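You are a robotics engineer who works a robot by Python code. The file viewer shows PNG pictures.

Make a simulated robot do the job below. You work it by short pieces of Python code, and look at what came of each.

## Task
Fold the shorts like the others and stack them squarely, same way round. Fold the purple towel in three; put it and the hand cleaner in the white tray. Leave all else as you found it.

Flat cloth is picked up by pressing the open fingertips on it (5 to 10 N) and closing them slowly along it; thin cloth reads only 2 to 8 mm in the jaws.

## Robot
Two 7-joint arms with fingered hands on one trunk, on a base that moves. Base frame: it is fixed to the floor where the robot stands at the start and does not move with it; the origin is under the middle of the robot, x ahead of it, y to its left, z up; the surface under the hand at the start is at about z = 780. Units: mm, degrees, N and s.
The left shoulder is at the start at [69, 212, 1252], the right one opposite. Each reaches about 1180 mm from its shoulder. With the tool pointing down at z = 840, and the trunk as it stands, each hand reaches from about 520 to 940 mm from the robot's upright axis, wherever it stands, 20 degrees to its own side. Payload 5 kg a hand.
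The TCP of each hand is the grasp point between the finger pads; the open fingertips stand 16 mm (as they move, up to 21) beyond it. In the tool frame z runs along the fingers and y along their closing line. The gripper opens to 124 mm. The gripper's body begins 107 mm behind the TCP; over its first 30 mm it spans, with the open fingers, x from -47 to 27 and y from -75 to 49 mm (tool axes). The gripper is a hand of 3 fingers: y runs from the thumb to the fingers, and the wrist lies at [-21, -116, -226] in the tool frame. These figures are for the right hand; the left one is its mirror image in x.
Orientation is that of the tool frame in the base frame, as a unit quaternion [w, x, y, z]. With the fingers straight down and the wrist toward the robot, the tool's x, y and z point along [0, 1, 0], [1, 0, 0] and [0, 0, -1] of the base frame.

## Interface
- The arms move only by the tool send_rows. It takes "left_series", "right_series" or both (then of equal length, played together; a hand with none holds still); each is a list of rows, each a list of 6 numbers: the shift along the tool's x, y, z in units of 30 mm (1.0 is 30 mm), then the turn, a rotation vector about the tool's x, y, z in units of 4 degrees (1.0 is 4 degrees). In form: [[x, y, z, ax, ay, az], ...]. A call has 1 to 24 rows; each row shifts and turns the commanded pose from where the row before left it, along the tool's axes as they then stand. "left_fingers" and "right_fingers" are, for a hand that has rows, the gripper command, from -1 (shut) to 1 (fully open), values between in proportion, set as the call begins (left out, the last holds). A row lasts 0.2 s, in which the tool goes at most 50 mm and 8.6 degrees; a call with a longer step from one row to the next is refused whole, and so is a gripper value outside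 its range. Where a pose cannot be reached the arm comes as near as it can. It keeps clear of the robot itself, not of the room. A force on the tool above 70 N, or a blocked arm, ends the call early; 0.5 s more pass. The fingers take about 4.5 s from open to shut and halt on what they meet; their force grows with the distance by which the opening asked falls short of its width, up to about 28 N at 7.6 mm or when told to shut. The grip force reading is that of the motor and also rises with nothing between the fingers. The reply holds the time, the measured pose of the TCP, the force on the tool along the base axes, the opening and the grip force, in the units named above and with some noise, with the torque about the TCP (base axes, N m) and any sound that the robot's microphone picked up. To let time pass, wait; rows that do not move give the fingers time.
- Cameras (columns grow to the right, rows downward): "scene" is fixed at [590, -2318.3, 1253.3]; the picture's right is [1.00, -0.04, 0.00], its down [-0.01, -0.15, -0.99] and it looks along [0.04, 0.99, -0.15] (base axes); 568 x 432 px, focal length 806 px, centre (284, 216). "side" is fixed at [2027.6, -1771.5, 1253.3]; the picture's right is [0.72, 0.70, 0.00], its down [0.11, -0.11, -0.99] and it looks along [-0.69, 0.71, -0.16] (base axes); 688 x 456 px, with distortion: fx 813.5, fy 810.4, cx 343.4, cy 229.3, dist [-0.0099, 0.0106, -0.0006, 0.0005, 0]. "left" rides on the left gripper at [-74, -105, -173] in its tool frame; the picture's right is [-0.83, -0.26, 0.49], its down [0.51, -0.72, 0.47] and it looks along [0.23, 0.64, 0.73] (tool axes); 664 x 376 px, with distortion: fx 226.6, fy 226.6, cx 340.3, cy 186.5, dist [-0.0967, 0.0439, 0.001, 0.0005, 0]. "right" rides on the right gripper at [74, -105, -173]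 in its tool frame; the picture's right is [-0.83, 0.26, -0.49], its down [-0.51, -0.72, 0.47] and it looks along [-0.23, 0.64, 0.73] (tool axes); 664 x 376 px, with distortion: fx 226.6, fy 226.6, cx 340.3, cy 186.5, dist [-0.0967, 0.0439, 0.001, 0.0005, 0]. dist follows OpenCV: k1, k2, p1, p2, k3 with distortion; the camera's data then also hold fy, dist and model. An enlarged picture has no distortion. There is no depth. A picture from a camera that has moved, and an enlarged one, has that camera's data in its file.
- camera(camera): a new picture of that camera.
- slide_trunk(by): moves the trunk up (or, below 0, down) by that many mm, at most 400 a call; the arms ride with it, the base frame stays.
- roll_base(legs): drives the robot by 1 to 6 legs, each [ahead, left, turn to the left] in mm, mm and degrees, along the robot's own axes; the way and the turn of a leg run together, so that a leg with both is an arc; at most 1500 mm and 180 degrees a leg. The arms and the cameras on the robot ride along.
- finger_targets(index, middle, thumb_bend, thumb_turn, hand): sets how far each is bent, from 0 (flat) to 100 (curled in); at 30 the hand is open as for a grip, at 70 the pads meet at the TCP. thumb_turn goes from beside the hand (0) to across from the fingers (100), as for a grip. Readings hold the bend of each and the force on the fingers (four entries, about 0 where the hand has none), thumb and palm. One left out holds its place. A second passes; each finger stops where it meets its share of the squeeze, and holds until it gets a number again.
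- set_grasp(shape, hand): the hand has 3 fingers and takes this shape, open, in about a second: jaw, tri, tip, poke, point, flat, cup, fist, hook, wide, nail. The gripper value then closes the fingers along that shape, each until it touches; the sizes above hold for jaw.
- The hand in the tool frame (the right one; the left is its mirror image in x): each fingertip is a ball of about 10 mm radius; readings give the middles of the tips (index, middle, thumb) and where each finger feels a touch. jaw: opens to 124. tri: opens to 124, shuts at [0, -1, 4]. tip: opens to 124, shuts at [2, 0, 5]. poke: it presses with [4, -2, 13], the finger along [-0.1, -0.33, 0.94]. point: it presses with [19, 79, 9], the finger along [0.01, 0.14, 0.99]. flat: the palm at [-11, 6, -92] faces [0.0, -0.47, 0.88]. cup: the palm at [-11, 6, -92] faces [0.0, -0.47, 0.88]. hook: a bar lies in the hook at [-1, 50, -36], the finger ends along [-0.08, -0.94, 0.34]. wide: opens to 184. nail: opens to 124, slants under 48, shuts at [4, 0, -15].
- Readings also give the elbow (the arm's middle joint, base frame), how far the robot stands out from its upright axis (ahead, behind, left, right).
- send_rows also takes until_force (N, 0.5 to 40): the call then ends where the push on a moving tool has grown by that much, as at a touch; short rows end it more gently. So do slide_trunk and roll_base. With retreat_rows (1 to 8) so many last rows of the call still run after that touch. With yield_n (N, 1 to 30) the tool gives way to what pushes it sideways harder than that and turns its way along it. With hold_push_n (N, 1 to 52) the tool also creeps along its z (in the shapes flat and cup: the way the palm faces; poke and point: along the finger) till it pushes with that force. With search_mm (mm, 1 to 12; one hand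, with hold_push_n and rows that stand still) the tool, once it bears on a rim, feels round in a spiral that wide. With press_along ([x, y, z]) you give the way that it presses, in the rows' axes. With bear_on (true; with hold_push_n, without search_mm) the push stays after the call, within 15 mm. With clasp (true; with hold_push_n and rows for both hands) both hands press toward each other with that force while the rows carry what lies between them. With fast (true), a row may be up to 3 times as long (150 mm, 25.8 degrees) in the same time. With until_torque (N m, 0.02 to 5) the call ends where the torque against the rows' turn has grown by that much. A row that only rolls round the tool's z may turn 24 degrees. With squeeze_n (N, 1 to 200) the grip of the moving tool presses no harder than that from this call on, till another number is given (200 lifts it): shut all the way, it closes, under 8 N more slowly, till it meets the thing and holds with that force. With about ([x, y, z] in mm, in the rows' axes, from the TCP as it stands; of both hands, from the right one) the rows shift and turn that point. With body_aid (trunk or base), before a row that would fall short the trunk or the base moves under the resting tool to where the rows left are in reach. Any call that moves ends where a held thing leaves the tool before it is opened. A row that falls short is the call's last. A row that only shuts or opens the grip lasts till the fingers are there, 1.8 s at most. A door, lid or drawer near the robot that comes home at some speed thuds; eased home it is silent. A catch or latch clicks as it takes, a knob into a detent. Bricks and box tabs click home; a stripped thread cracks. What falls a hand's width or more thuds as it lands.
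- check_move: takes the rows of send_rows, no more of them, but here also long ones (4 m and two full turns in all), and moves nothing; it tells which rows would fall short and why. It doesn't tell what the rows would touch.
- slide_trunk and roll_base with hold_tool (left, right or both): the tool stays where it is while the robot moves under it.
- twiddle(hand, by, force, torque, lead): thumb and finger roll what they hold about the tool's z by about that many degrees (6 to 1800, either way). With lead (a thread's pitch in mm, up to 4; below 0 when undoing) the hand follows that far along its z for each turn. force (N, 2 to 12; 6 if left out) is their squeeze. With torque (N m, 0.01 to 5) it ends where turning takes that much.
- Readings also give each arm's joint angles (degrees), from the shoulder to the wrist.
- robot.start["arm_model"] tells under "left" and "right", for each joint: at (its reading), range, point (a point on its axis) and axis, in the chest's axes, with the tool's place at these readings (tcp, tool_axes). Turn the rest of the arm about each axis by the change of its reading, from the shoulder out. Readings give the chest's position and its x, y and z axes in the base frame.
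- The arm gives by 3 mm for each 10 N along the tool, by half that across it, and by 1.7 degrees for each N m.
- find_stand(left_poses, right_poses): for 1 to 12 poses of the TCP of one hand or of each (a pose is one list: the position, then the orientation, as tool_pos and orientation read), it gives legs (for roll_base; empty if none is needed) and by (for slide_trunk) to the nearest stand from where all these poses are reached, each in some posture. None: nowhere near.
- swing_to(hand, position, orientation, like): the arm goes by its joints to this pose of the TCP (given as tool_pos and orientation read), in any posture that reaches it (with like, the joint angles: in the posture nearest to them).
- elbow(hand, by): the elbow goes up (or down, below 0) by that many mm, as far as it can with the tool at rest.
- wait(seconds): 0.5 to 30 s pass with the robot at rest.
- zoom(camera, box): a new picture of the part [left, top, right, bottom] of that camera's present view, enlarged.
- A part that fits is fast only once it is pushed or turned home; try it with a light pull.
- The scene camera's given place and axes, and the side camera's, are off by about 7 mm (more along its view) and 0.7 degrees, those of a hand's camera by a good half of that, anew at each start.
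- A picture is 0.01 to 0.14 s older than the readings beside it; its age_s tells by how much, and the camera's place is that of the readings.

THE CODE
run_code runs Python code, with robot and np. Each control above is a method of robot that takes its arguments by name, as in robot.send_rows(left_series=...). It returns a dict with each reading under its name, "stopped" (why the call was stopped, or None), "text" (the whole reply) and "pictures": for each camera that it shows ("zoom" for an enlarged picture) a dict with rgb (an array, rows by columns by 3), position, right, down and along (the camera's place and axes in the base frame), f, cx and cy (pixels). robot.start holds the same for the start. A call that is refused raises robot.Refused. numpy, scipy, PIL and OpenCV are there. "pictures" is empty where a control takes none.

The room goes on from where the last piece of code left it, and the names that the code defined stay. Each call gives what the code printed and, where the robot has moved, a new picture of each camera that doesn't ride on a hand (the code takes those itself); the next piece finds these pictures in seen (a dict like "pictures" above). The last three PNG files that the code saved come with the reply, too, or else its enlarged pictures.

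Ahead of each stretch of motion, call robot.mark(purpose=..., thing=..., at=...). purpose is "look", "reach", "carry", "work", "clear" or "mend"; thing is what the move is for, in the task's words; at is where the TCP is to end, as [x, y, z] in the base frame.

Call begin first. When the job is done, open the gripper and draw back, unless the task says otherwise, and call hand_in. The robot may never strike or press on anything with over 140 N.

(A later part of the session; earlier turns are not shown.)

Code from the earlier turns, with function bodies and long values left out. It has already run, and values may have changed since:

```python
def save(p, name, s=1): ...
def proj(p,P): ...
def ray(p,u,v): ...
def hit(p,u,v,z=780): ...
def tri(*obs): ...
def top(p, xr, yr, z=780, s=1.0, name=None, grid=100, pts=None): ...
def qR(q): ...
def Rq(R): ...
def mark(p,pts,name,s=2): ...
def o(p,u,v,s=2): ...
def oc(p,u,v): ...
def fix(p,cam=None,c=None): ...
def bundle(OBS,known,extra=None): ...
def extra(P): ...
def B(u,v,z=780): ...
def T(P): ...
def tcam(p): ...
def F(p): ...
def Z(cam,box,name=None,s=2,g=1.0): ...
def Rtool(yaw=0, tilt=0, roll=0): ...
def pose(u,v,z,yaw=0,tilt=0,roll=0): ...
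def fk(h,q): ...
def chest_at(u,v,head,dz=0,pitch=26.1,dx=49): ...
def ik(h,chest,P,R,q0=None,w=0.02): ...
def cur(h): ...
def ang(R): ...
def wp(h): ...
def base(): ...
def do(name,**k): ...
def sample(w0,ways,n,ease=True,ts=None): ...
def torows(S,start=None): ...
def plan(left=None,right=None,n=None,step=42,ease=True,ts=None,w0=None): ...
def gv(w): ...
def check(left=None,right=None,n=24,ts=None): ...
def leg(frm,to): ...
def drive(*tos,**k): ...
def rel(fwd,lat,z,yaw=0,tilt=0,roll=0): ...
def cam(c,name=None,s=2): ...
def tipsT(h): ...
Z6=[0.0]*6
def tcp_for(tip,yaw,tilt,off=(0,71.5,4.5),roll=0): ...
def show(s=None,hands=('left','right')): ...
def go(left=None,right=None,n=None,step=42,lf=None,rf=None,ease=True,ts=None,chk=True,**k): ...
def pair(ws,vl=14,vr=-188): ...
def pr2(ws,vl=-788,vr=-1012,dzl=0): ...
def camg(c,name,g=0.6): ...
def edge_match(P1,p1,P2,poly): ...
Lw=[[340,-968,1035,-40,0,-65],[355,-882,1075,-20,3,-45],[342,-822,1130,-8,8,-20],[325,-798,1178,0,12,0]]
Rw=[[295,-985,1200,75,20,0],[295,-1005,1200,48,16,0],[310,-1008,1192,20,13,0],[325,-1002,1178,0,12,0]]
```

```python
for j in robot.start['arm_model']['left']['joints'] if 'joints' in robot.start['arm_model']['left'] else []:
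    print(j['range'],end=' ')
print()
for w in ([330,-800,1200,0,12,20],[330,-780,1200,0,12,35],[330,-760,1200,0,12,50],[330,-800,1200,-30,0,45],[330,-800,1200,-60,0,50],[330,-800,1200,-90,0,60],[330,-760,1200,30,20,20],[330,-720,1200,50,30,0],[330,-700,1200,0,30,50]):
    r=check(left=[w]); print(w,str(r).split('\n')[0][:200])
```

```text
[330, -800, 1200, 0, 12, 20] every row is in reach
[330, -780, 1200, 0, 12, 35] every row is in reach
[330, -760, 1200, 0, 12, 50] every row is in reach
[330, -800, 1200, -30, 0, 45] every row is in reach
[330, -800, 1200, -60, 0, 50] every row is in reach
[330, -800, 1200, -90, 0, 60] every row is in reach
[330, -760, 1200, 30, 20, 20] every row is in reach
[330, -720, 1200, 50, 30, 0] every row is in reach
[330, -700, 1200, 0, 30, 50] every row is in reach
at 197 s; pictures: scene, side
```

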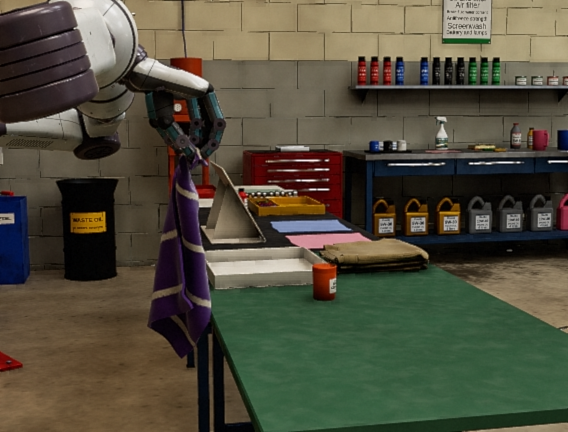

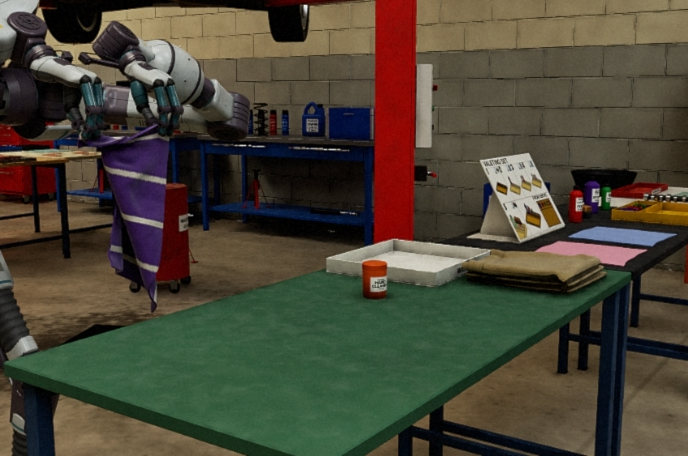

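```python
Lw=[[325,-790,1200,0,8,28],[325,-775,1210,0,4,55]]
Rw=[[325,-960,1112,0,8,32],[325,-875,1052,0,4,66]]
print(check(left=Lw,right=Rw))
robot.mark(purpose='mend',thing='purple towel, twisted corner',at=list(B(325,-875,1052)))
go(left=Lw,right=Rw,n=12)
do('send_rows',right_series=[Z6]*5,right_fingers=gv(36))
go(right=[[325,-970,1065,0,2,72]],n=6,rf=36)
zd=Z('side',[0,70,330,400],'zd.png',s=2,g=0.7)
zs=Z('scene',[60,130,330,400],'zs.png',s=2,g=0.6)
pr_=camg('right','r.png',0.7)
```

```text
every row is in reach
left fingertips at the last pose, as now bent (base frame): [[467.0, -706.0, 1201.0], [463.0, -693.0, 1220.0], [446.0, -705.0, 1208.0]]
right fingertips at the last pose, as now bent (base frame): [[482.0, -797.0, 1059.0], [483.0, -806.0, 1035.0], [462.0, -806.0, 1049.0]]
t 200.2 stopped None base [-286.1 -897.1   -0.3] trunk [-447.0, 117.0]
  left [ 326.  -773.8 1209.2    0.1    4.    54.9] F [ 0.7  1.4 -2.1] w 6.7 g 23.2 ff [0.1, 0.0, 0.0, 0.1, 0.1, 0.1] elb [ 164. -521. 1496.] q [ 150.   24. -111.  124.   68. -115.   66.]
  right [ 325.2 -875.  1052.6   -0.6    3.4   66.2] F [-0.9 -0.6  0.8] w 6.1 g 19.8 ff [0.1, 0.1, 0.0, 0.1, 0.0, 0.0] elb [   25. -1491.  1095.] q [ 80.  57. -70. 133.  22. -34. 124.]
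t 204.0 stopped None base [-286.2 -897.2   -0.3] trunk [-447.0, 117.0]
  right [ 324.1 -969.9 1064.4    0.7    3.    71.7] F [-0.7 -0.6  0.8] w 36.8 g 0.0 ff [0.0, 0.0, 0.0, 0.1, 0.0, 0.0] elb [  -54. -1547.  1150.] q [ 81.  70. -71. 131.  29. -15. 122.]
at 206 s; pictures: scene, side, zd.png, zs.png, r.png
```

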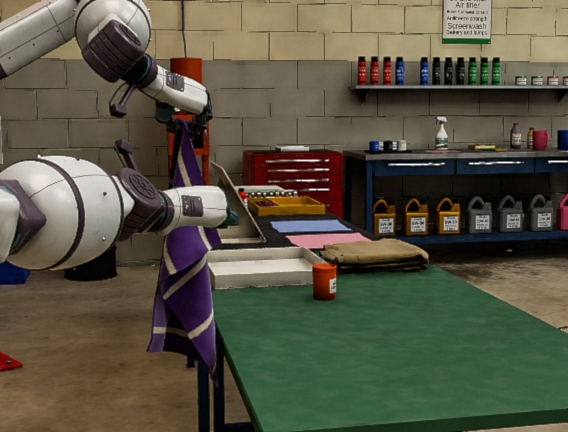

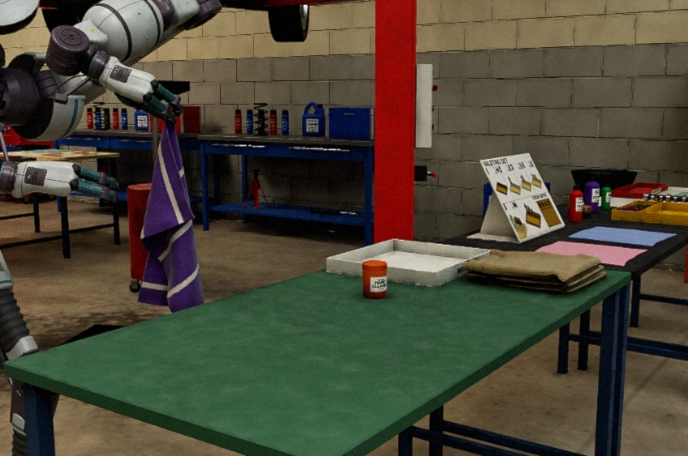

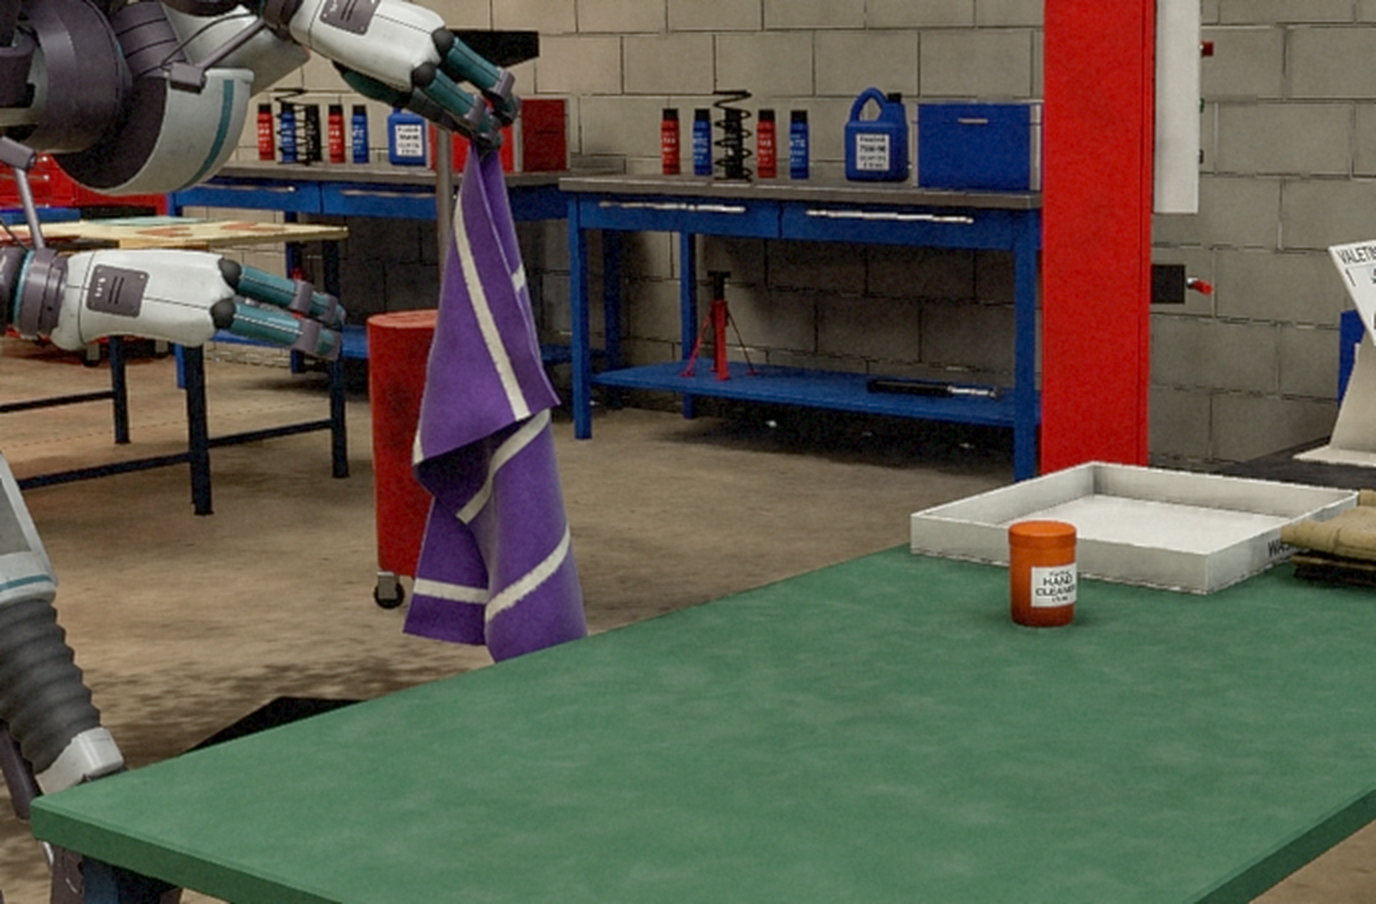

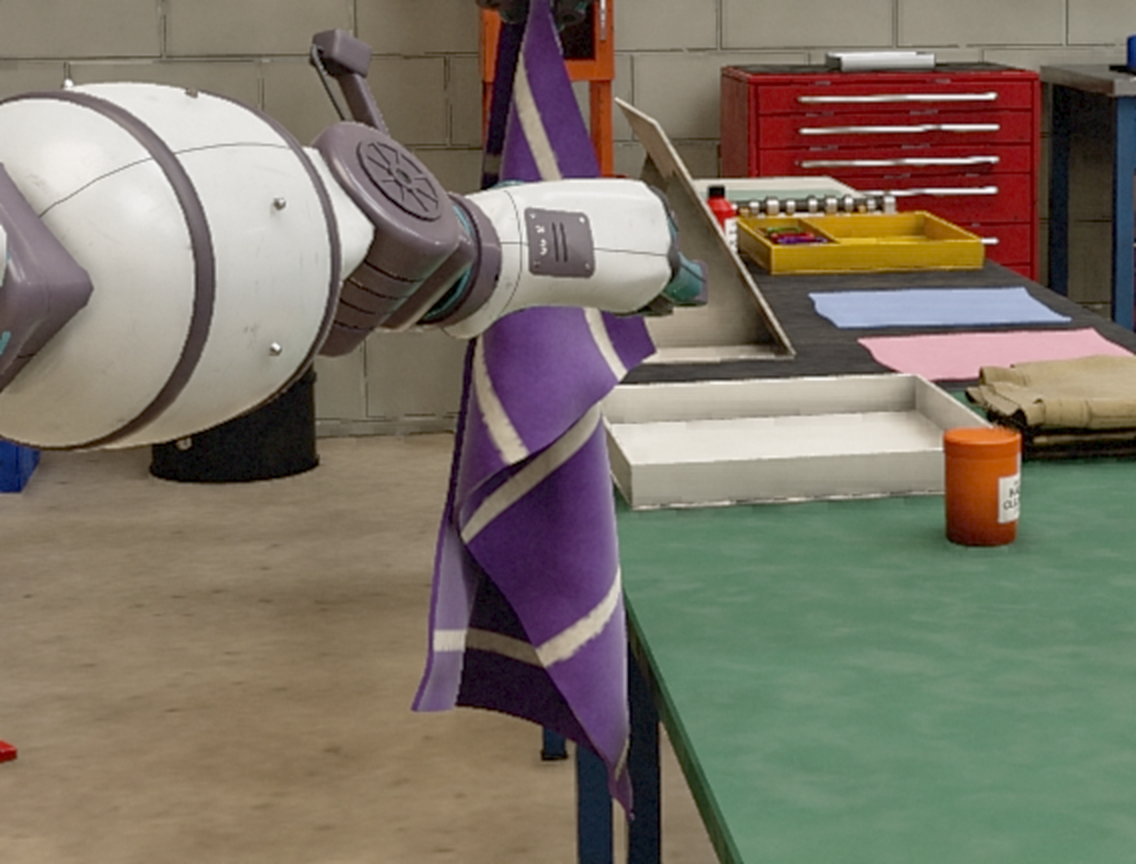

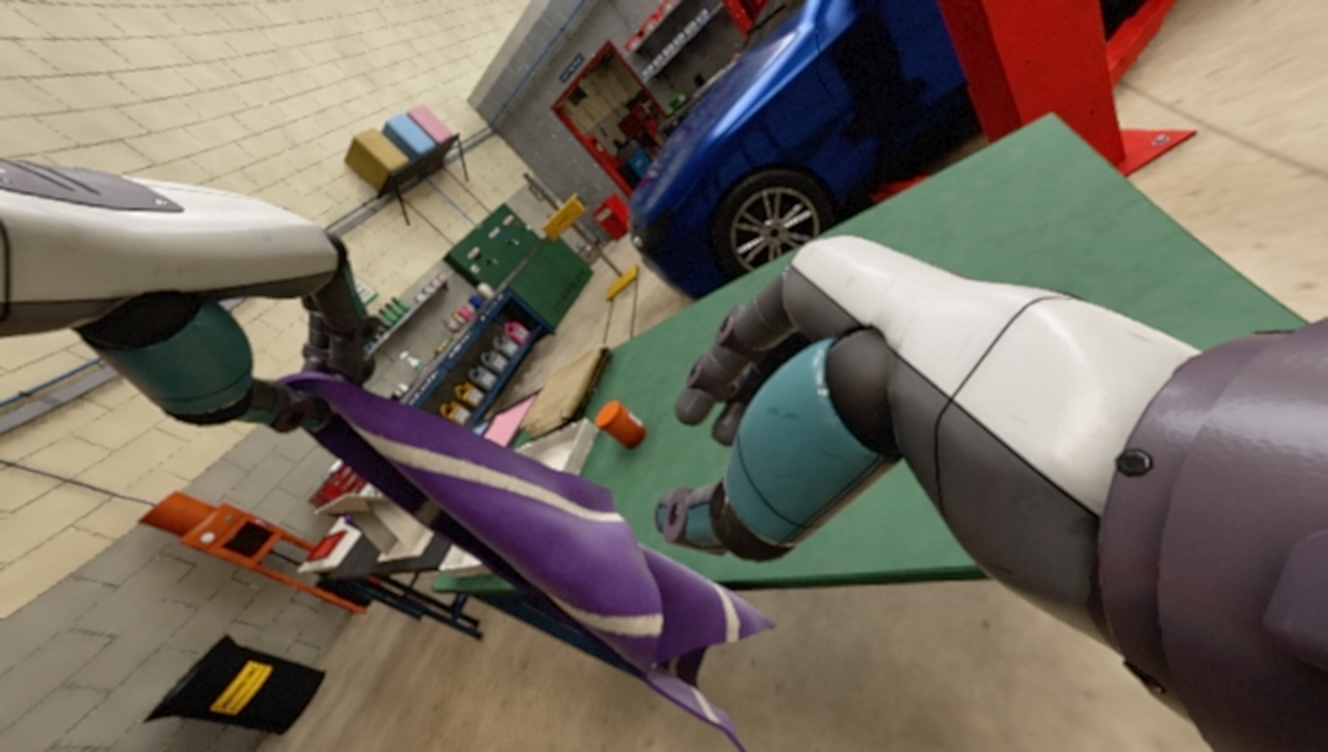

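```python
S=F(zs);D=F(zd);Rr=F(pr_)
print('B',tri((S,656/2,352/2),(D,559/2,403/2),(Rr,611/2,492/2)))
print('s1',tri((S,620/2,378/2),(D,522/2,417/2),(Rr,622/2,518/2)))
print('s2',tri((S,515/2,463/2),(D,417/2,463/2),(Rr,660/2,627/2)))
zd2=Z('side',[110,90,240,260],'zd.png',s=2,g=0.7)
zr=Z('right',[120,160,400,376],'zr.png',s=2,g=0.6)
pl=camg('left','l.png',0.6)
```

```text
B (array([ 399.34922739, -770.68988719,  981.87621922]), [5.6, 4.7, 9.9])
s1 (array([ 374.3285477 , -788.47442351,  970.59577326]), [4.1, 4.5, 8.2])
s2 (array([ 298.70226859, -834.16036301,  931.49976777]), [6.2, 3.7, 8.5])
at 209 s; pictures: zd.png, zr.png, l.png
```

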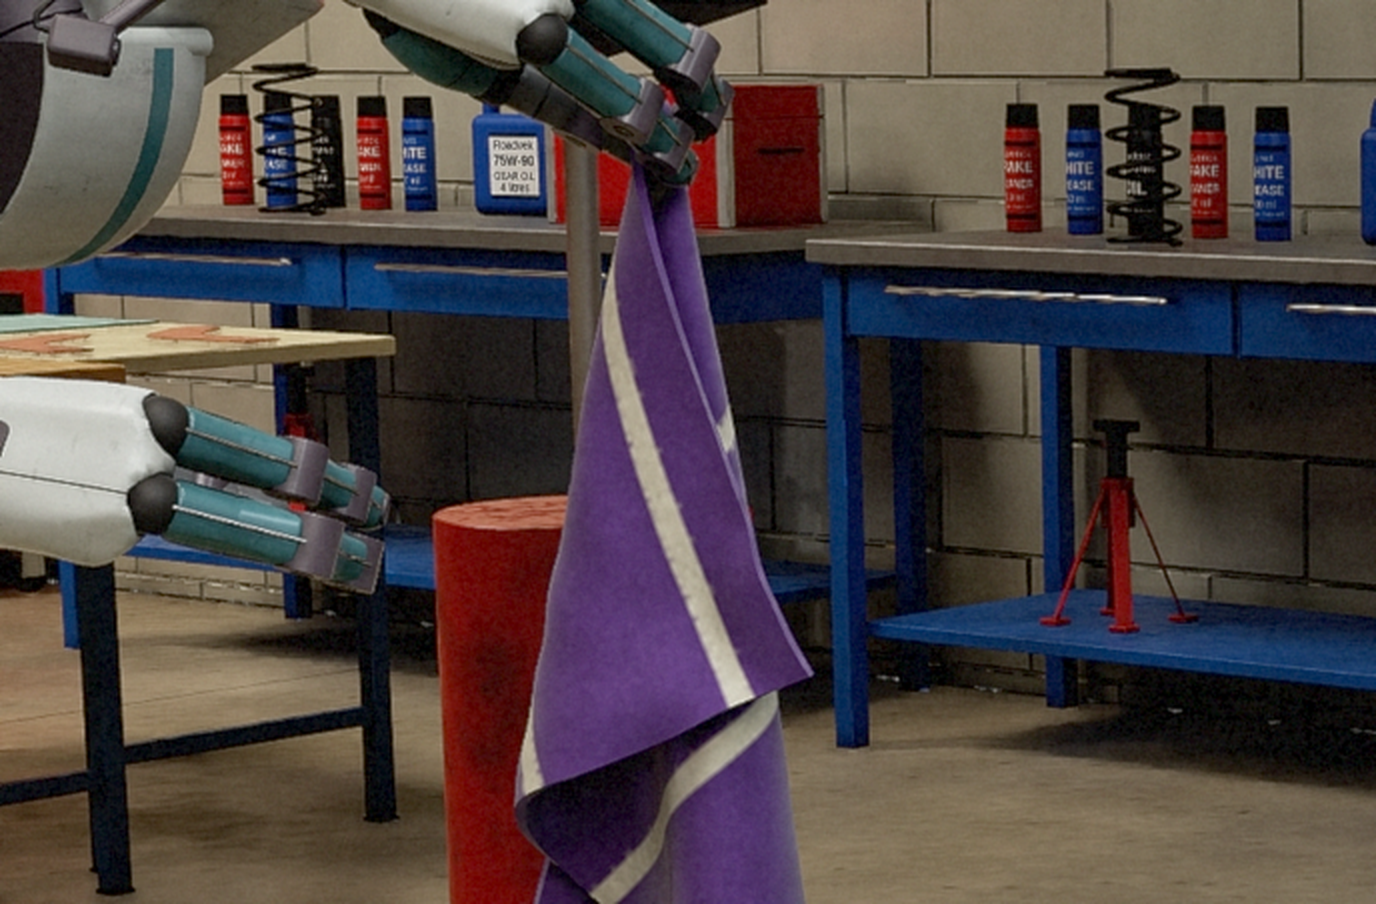

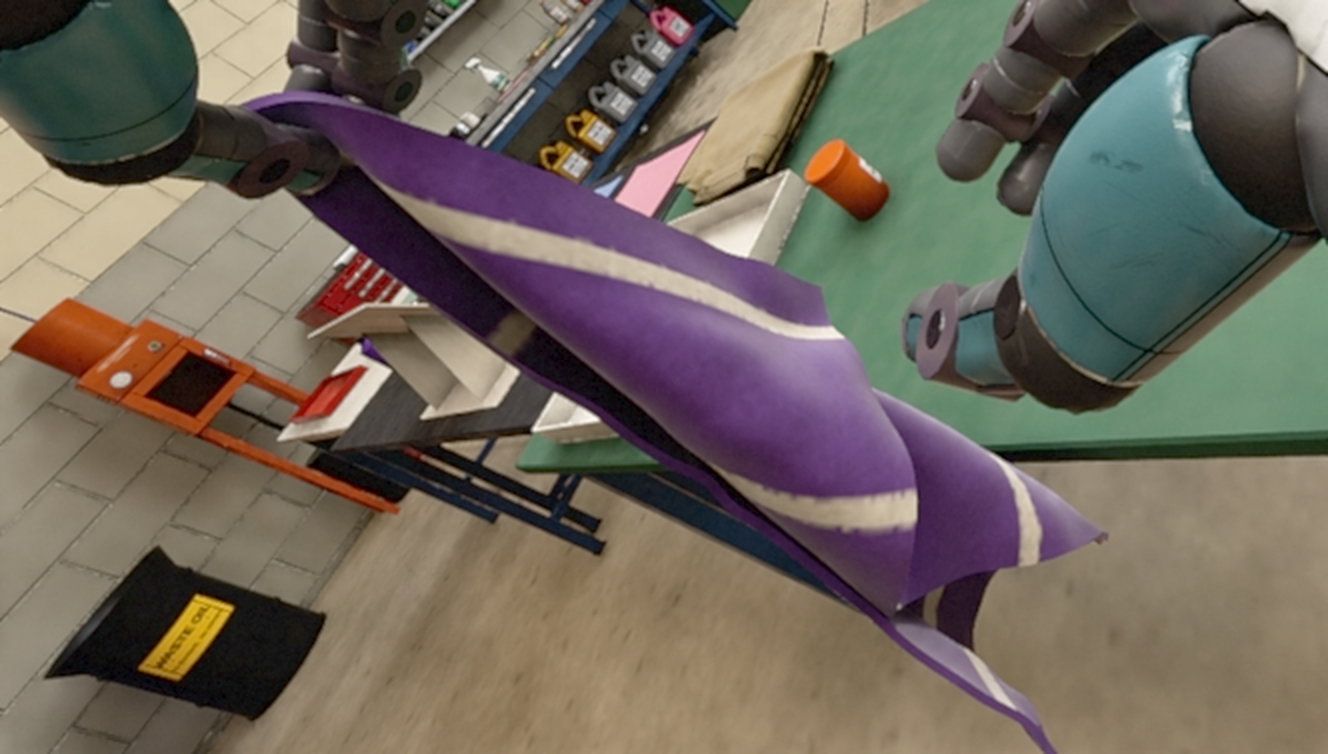

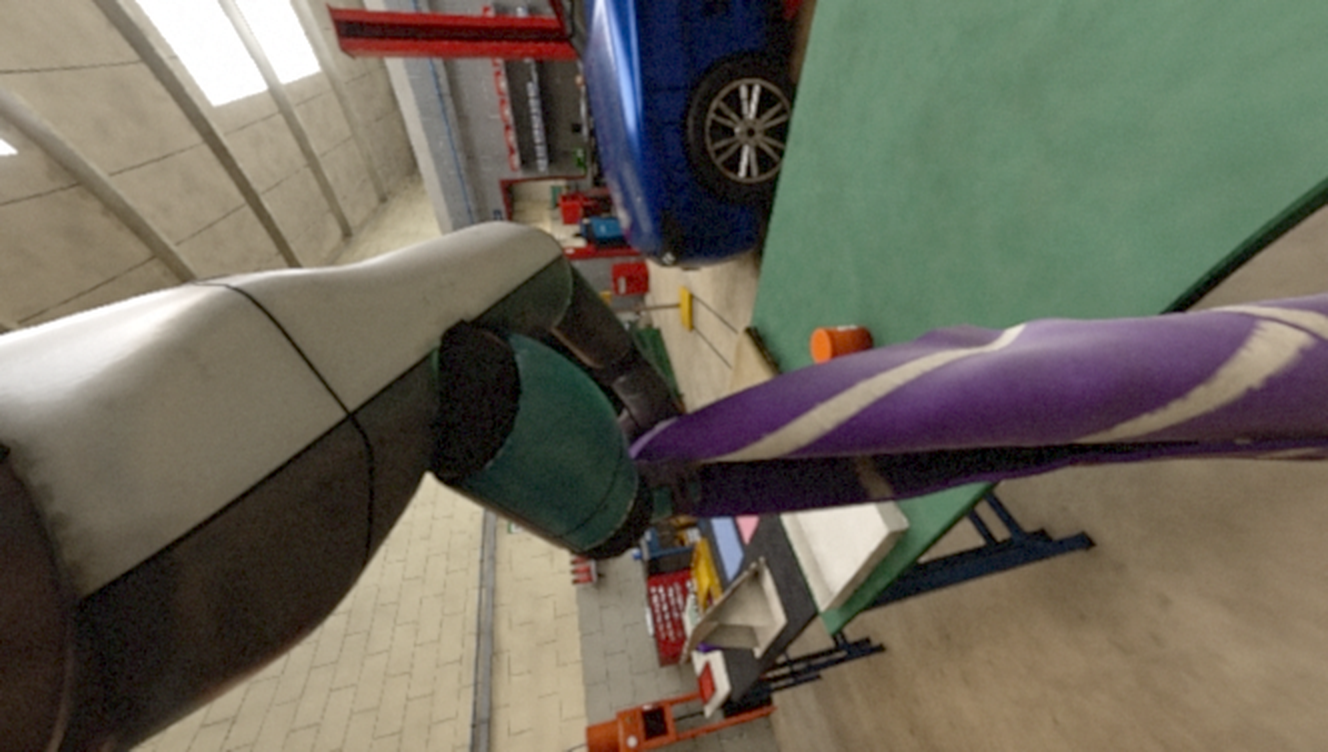

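```python
Lw=[[320,-785,1210,-50,2,55],[320,-800,1210,-102,0,55]]
Rw=[[340,-968,1055,10,0,70],[345,-940,1040,22,0,68]]
print(check(left=Lw,right=Rw))
robot.mark(purpose='mend',thing='purple towel, loose corner',at=list(B(345,-940,1040)))
go(left=Lw,right=Rw,n=20,rf=40)
zd=Z('side',[40,90,240,290],'zd.png',s=2,g=0.7)
zs=Z('scene',[100,130,300,330],'zs.png',s=2,g=0.6)
pr_=camg('right','r.png',0.7)
```

```text
left hand would fall short: row 15 (row 15: joint 4 at its end (1 is at the shoulder); short by 2.0 mm and 4.0 degrees; another posture of the arm reaches the last pose; with body_aid the robot looks for a place from which the rows are in reach)
left fingertips at the last pose, as now bent (base frame): [[452.0, -744.0, 1201.0], [465.0, -743.0, 1220.0], [456.0, -724.0, 1209.0]]
right fingertips at the last pose, as now bent (base frame): [[523.0, -844.0, 1046.0], [527.0, -852.0, 1023.0], [477.0, -879.0, 1039.0]]
t 212.7 stopped None base [-286.2 -897.2   -0.3] trunk [-447.0, 117.0]
  left [ 322.4 -788.2 1210.8  -61.     1.1   55. ] F [ 3.2  1.4 -0.4] w 6.7 g 24.1 ff [0.0, 0.0, 0.0, 0.0, 0.0, 0.0] elb [  59. -331. 1425.] q [ 150.   52. -108.  144.   45.  -70.   25.]
  right [ 342.9 -962.8 1050.3   12.5   -1.3   69.7] F [-1.  -0.8  0.5] w 40.0 g 0.1 ff [0.1, 0.0, 0.0, 0.0, 0.0, 0.0] elb [   36. -1511.  1309.] q [ 134.   60. -131.  119.   46.   13.  114.]
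  !! left hand out of reach, approached as far as the arm can: row 12 (row 12: joint 4 at its end (1 is at the shoulder); short by 2.0 mm and 3.0 degrees)
at 214 s; pictures: scene, side, zd.png, zs.png, r.png
```

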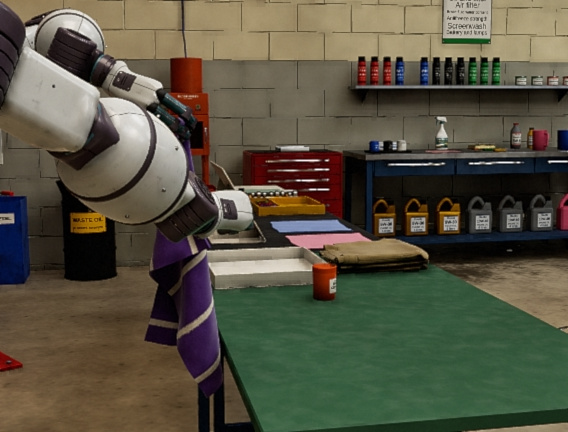

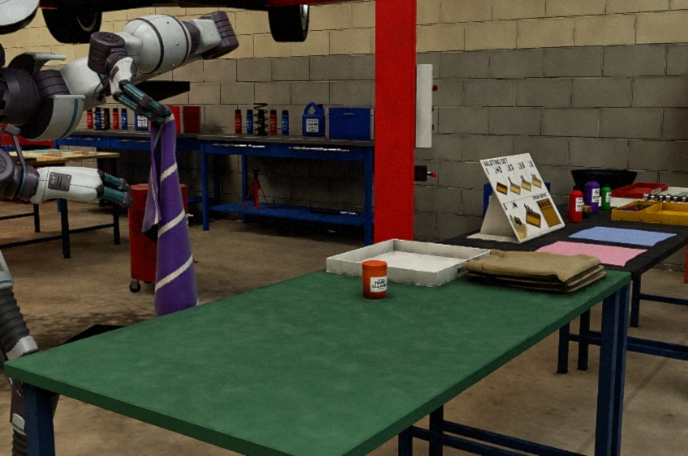

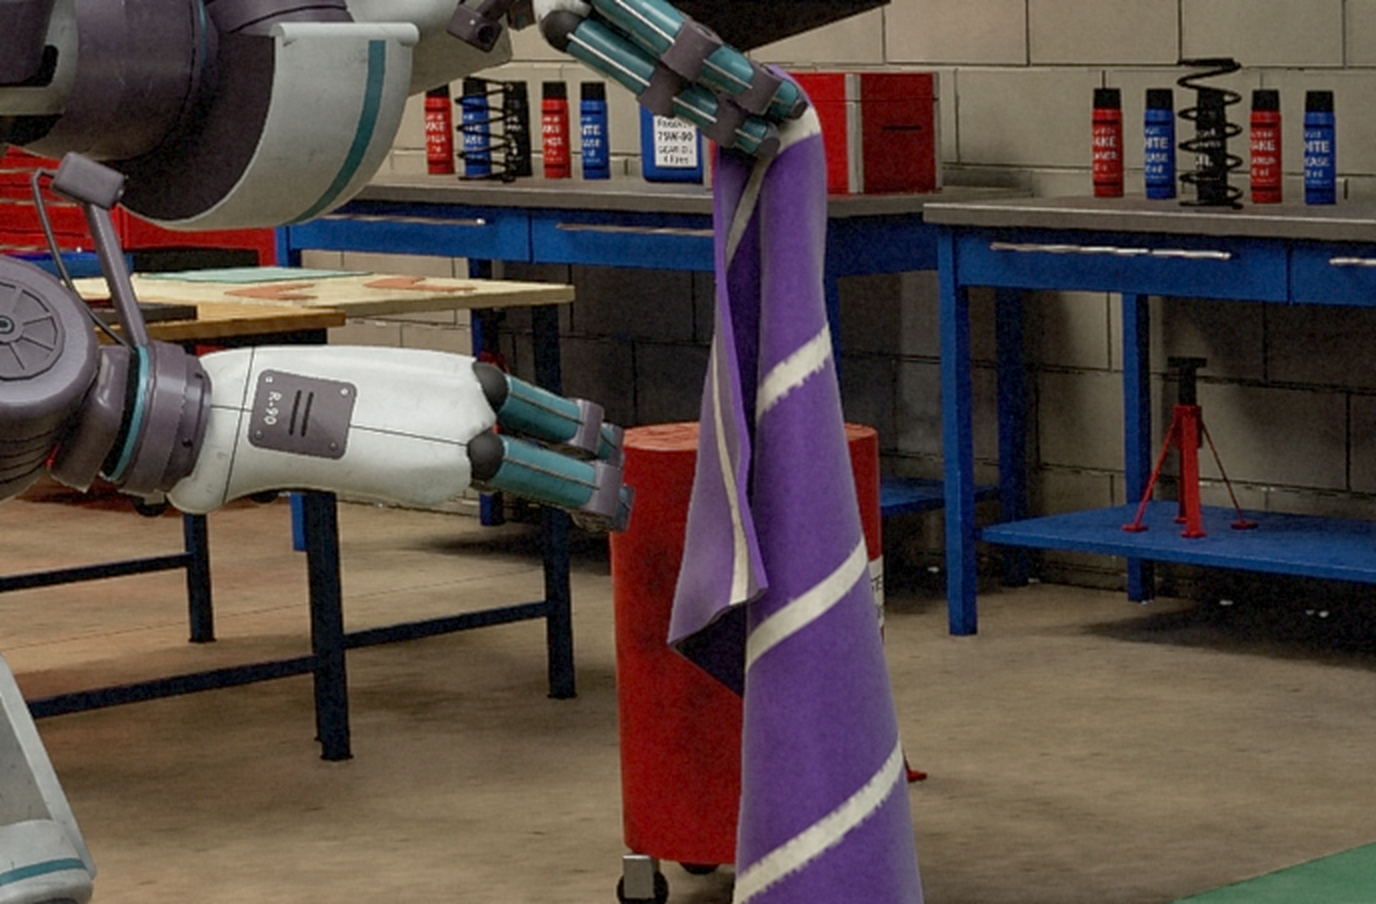

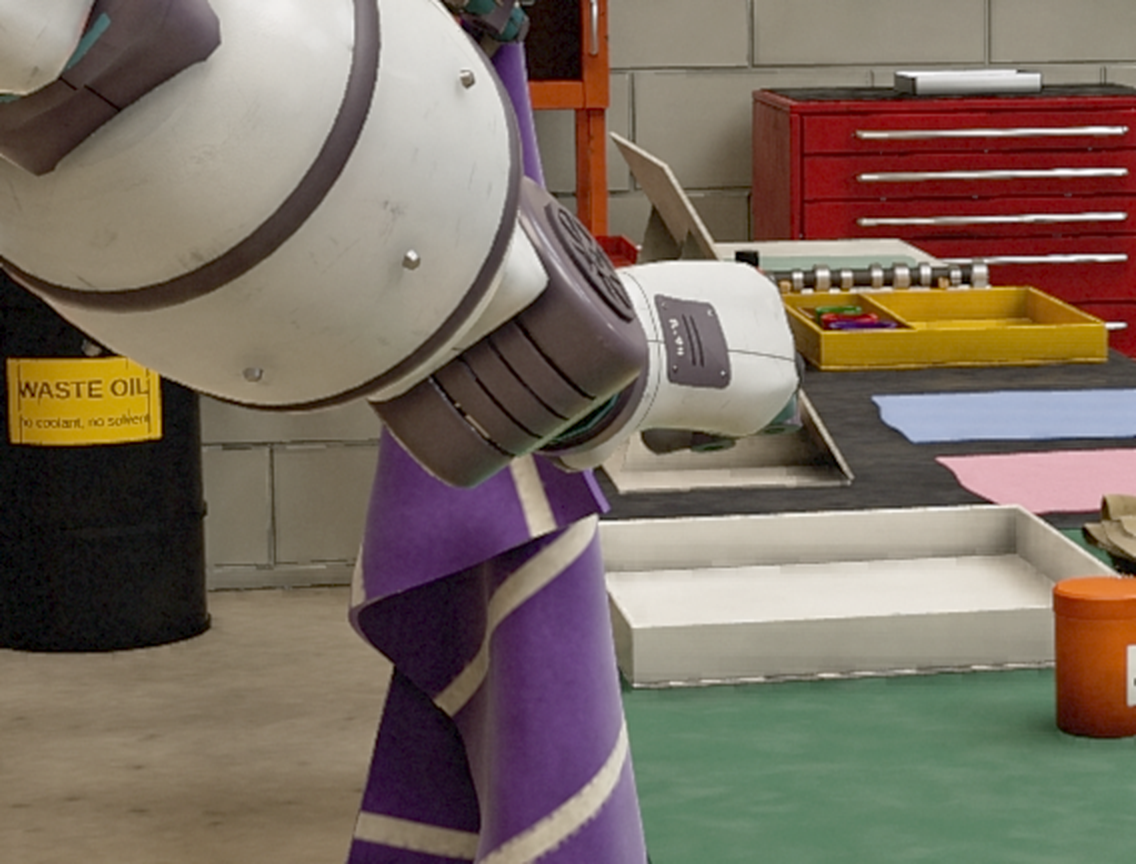

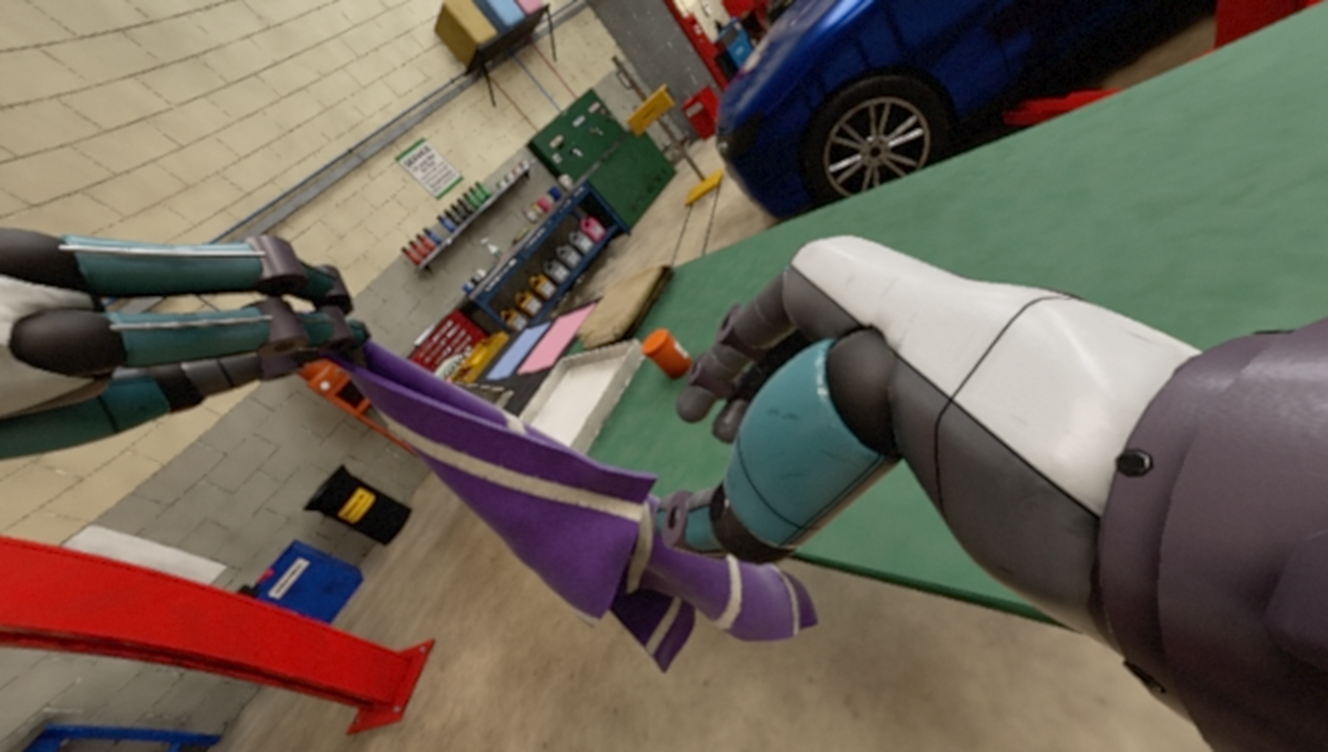

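```python
S=F(zs);D=F(zd);Rr=F(pr_)
print('B',tri((S,607/2,512/2),(D,764/2,590/2)),tri((S,607/2,512/2),(D,764/2,590/2),(Rr,656/2,476/2)))
print('s1',tri((S,543/2,534/2),(D,738/2,603/2)),tri((S,543/2,534/2),(D,738/2,603/2),(Rr,641/2,512/2)))
print('s2',tri((S,355/2,607/2),(D,671/2,645/2)))
print('edge',edge_match(S,(586,472),D,[(752,500),(755,550),(764,590)]))
print('stripe',edge_match(S,(522,465),D,[(728,480),(740,540),(738,603)]))
print('body stripe3',edge_match(S,(597,527),D,[(865,555),(750,650)]))
for yaw in (45,55,65):
    print(yaw,str(check(right=[[390,-900,1035,yaw-10,0,70],[380,-860,1020,yaw,0,70],[330,-825,1000,yaw,0,70]])).split('\n')[0])
```

```text
B (array([ 364.68364545, -840.39339058,  983.39376175]), [0.2, 0.2]) (array([ 365.7198436 , -845.4061062 ,  982.05724838]), [2.6, 3.6, 5.0])
s1 (array([ 336.5532861 , -831.48858768,  973.1330033 ]), [0.4, 0.4]) (array([ 337.9780714 , -836.54350187,  972.0896524 ]), [2.4, 3.5, 4.5])
s2 (array([ 253.10569313, -801.19605394,  938.66609614]), [1.8, 1.8])
edge (array([ 355.9, -836.7, 1001.2]), [0.0, 0.0], array([755., 552.]))
stripe (array([ 328.7, -821.1, 1003.1]), [0.2, 0.2], array([740., 540.]))
body stripe3 (array([ 363.2, -813.3,  971.7]), [0.1, 0.1], array([803., 606.]))
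45 every row is in reach
55 every row is in reach
65 every row is in reach
at 215 s; pictures: scene, side
```

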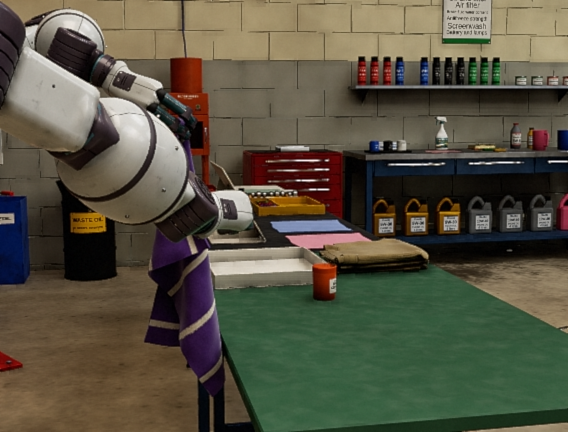

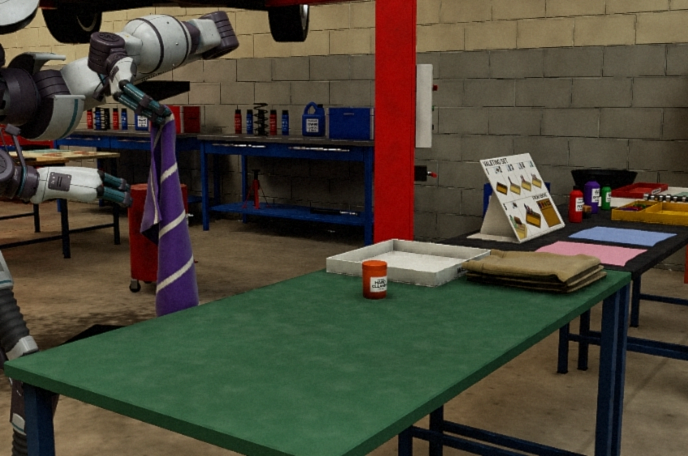

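```python
Rw=[[380,-885,1022,32,0,68],[368,-857,1012,38,0,68],[343,-842,1005,38,0,68],[320,-829,1001,38,0,68]]
robot.mark(purpose='mend',thing='purple towel, loose corner',at=list(B(320,-829,1001)))
go(right=Rw,n=12,rf=27)
print(tipsT('right'))
zd=Z('side',[90,150,220,260],'zd.png',s=2,g=0.7)
zr=Z('right',[250,160,450,300],'zr.png',s=2,g=0.6)
pl=camg('left','l.png',0.7)
```

```text
t 218.3 stopped None base [-286.2 -897.2   -0.3] trunk [-447.0, 117.0]
  right [ 319.2 -829.9 1001.5   38.5    0.3   68. ] F [-1.  -0.6  0.7] w 26.2 g 0.1 ff [0.0, 0.1, 0.1, 0.0, 0.0, 0.0] elb [  167. -1390.  1305.] q [ 127.   39. -129.  106.   28.   27.  127.]
[array([ 332.15899376, -810.33792154, 1007.29049987]), array([ 338.36140681, -817.00511562,  985.39761072]), array([ 296.44032099, -842.37849568, 1000.44666875])]
at 220 s; pictures: scene, side, zd.png, zr.png, l.png
```

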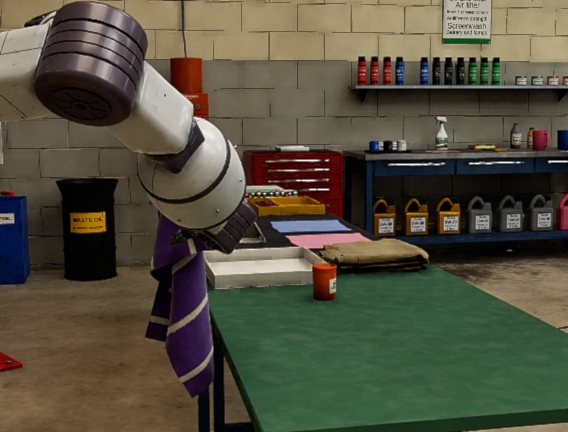

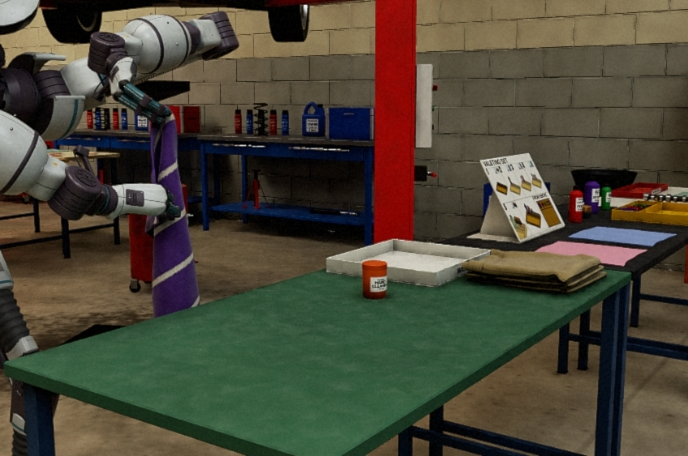

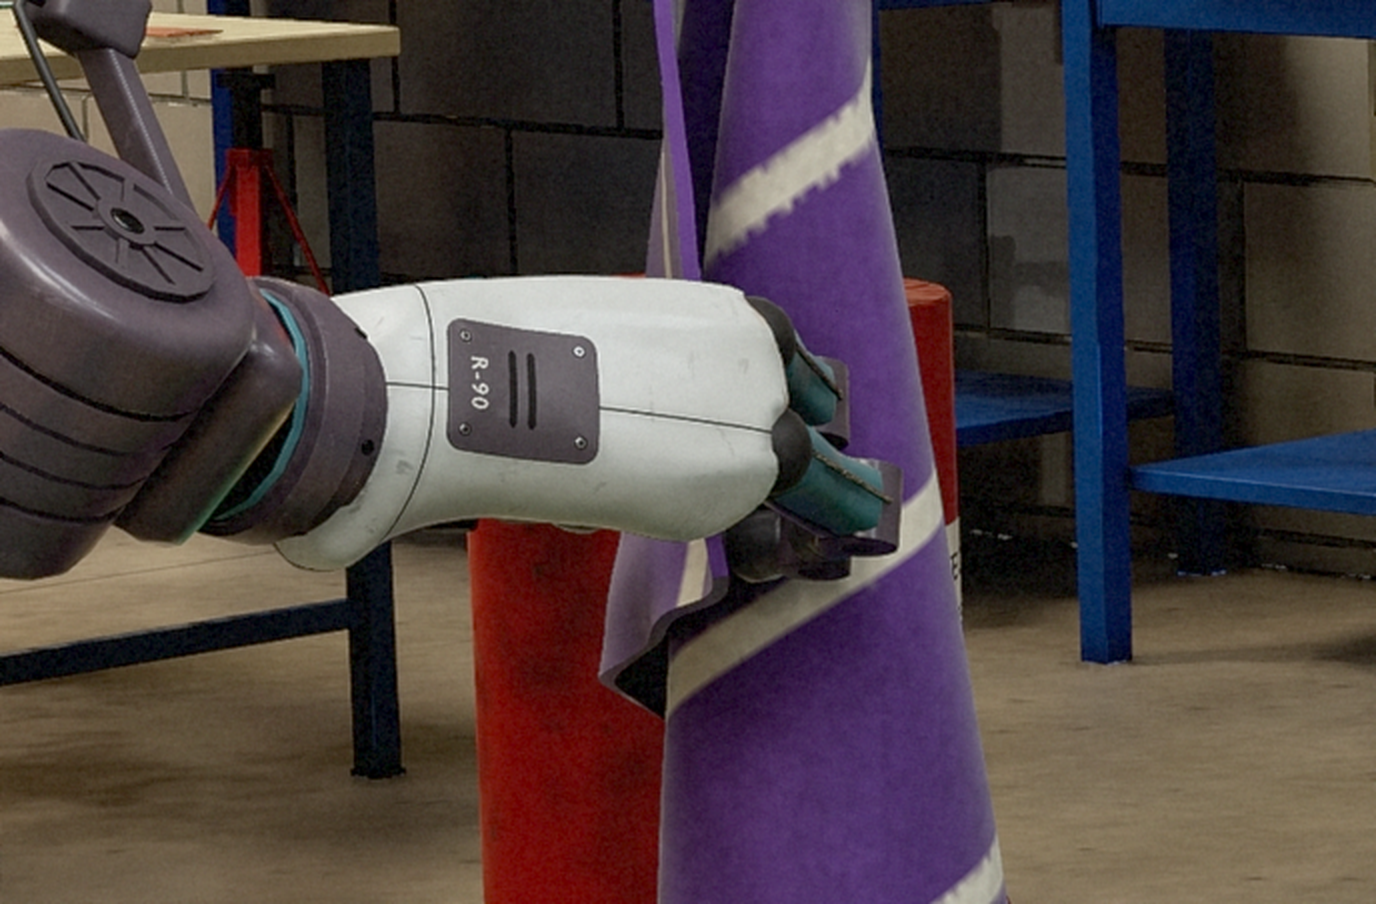

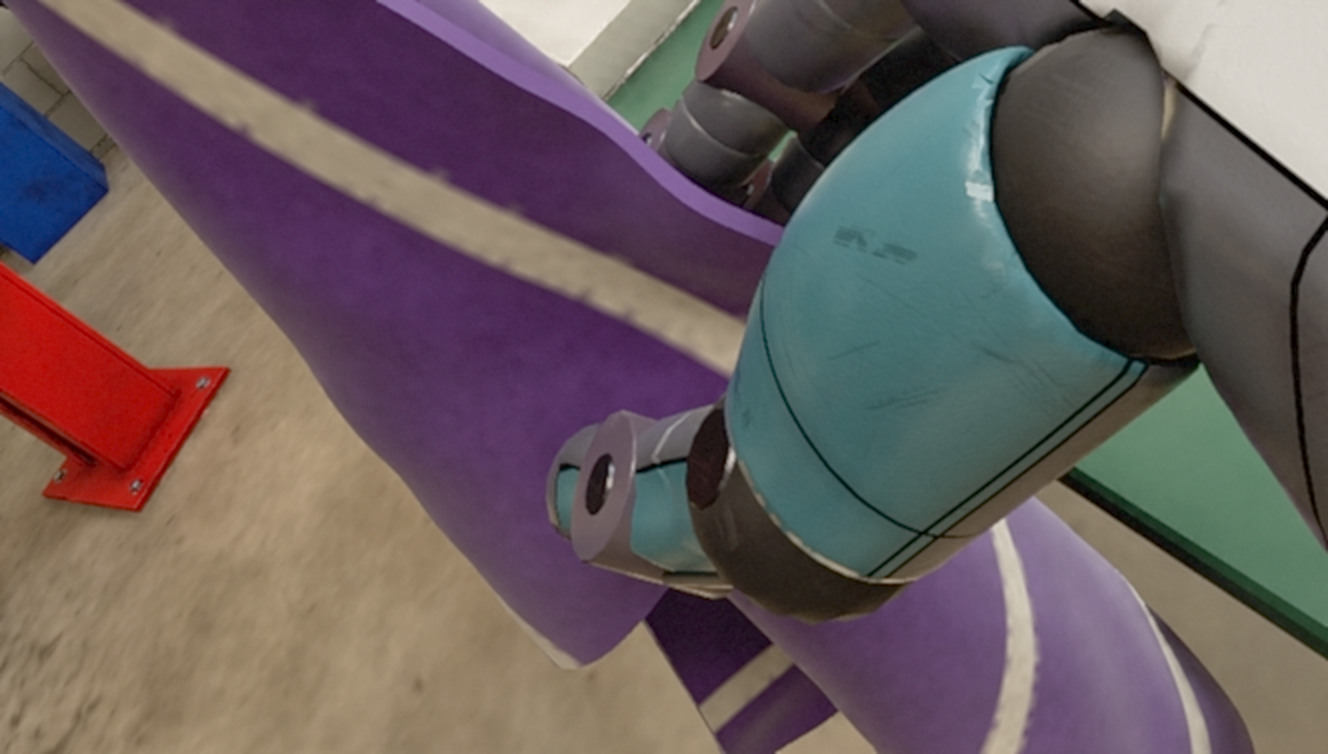

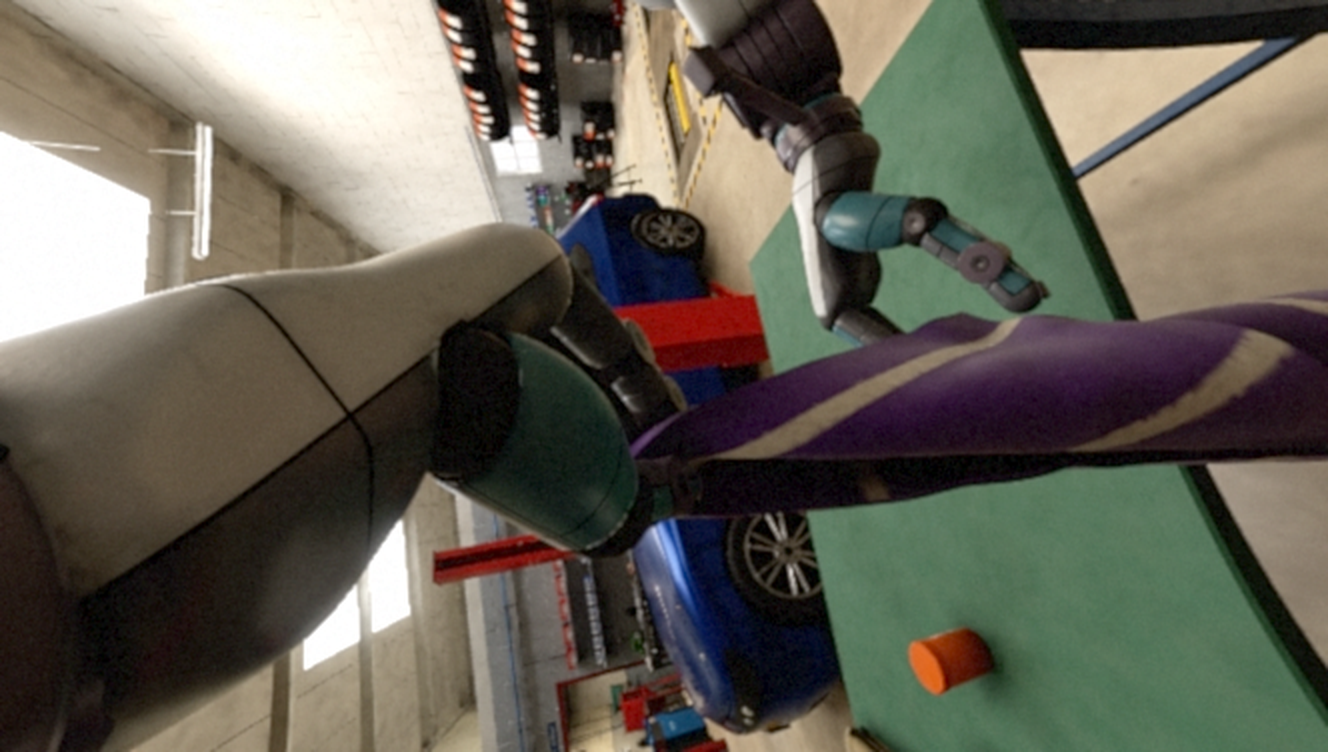

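```python
do('send_rows',right_series=[Z6],right_fingers=-1,squeeze_n=24)
show();print(tipsT('right'))
zd=Z('side',[90,150,220,260],'zd.png',s=2,g=0.7)
zr=Z('right',[250,160,450,300],'zr.png',s=2,g=0.6)
zl=Z('left',[400,60,600,220],'zl.png',s=2,g=0.6)
```

```text
t 223.9 stopped None base [-286.2 -897.2   -0.3] trunk [-447.0, 117.0]
  left [ 322.4 -787.9 1210.7  -61.     1.1   55. ] F [ 3.2  1.1 -0.8] w 6.7 g 23.5 ff [0.1, 0.0, 0.0, 0.0, 0.0, 0.0] elb [  59. -331. 1424.] q [ 150.   52. -108.  144.   45.  -70.   25.]
  right [ 319.2 -829.8 1001.6   38.5    0.3   68. ] F [-1.1 -0.5  1.1] w 0.0 g 24.3 ff [0.1, 0.0, 0.0, 0.0, 0.1, 0.0] elb [  167. -1389.  1305.] q [ 127.   39. -129.  106.   28.   27.  127.]
[array([ 317.2048014 , -820.49130617, 1009.55884751]), array([ 322.97887497, -828.38383215,  985.1410649 ]), array([ 307.44679112, -833.76486455,  999.75813921])]
at 225 s; pictures: scene, side, zd.png, zr.png, zl.png
```

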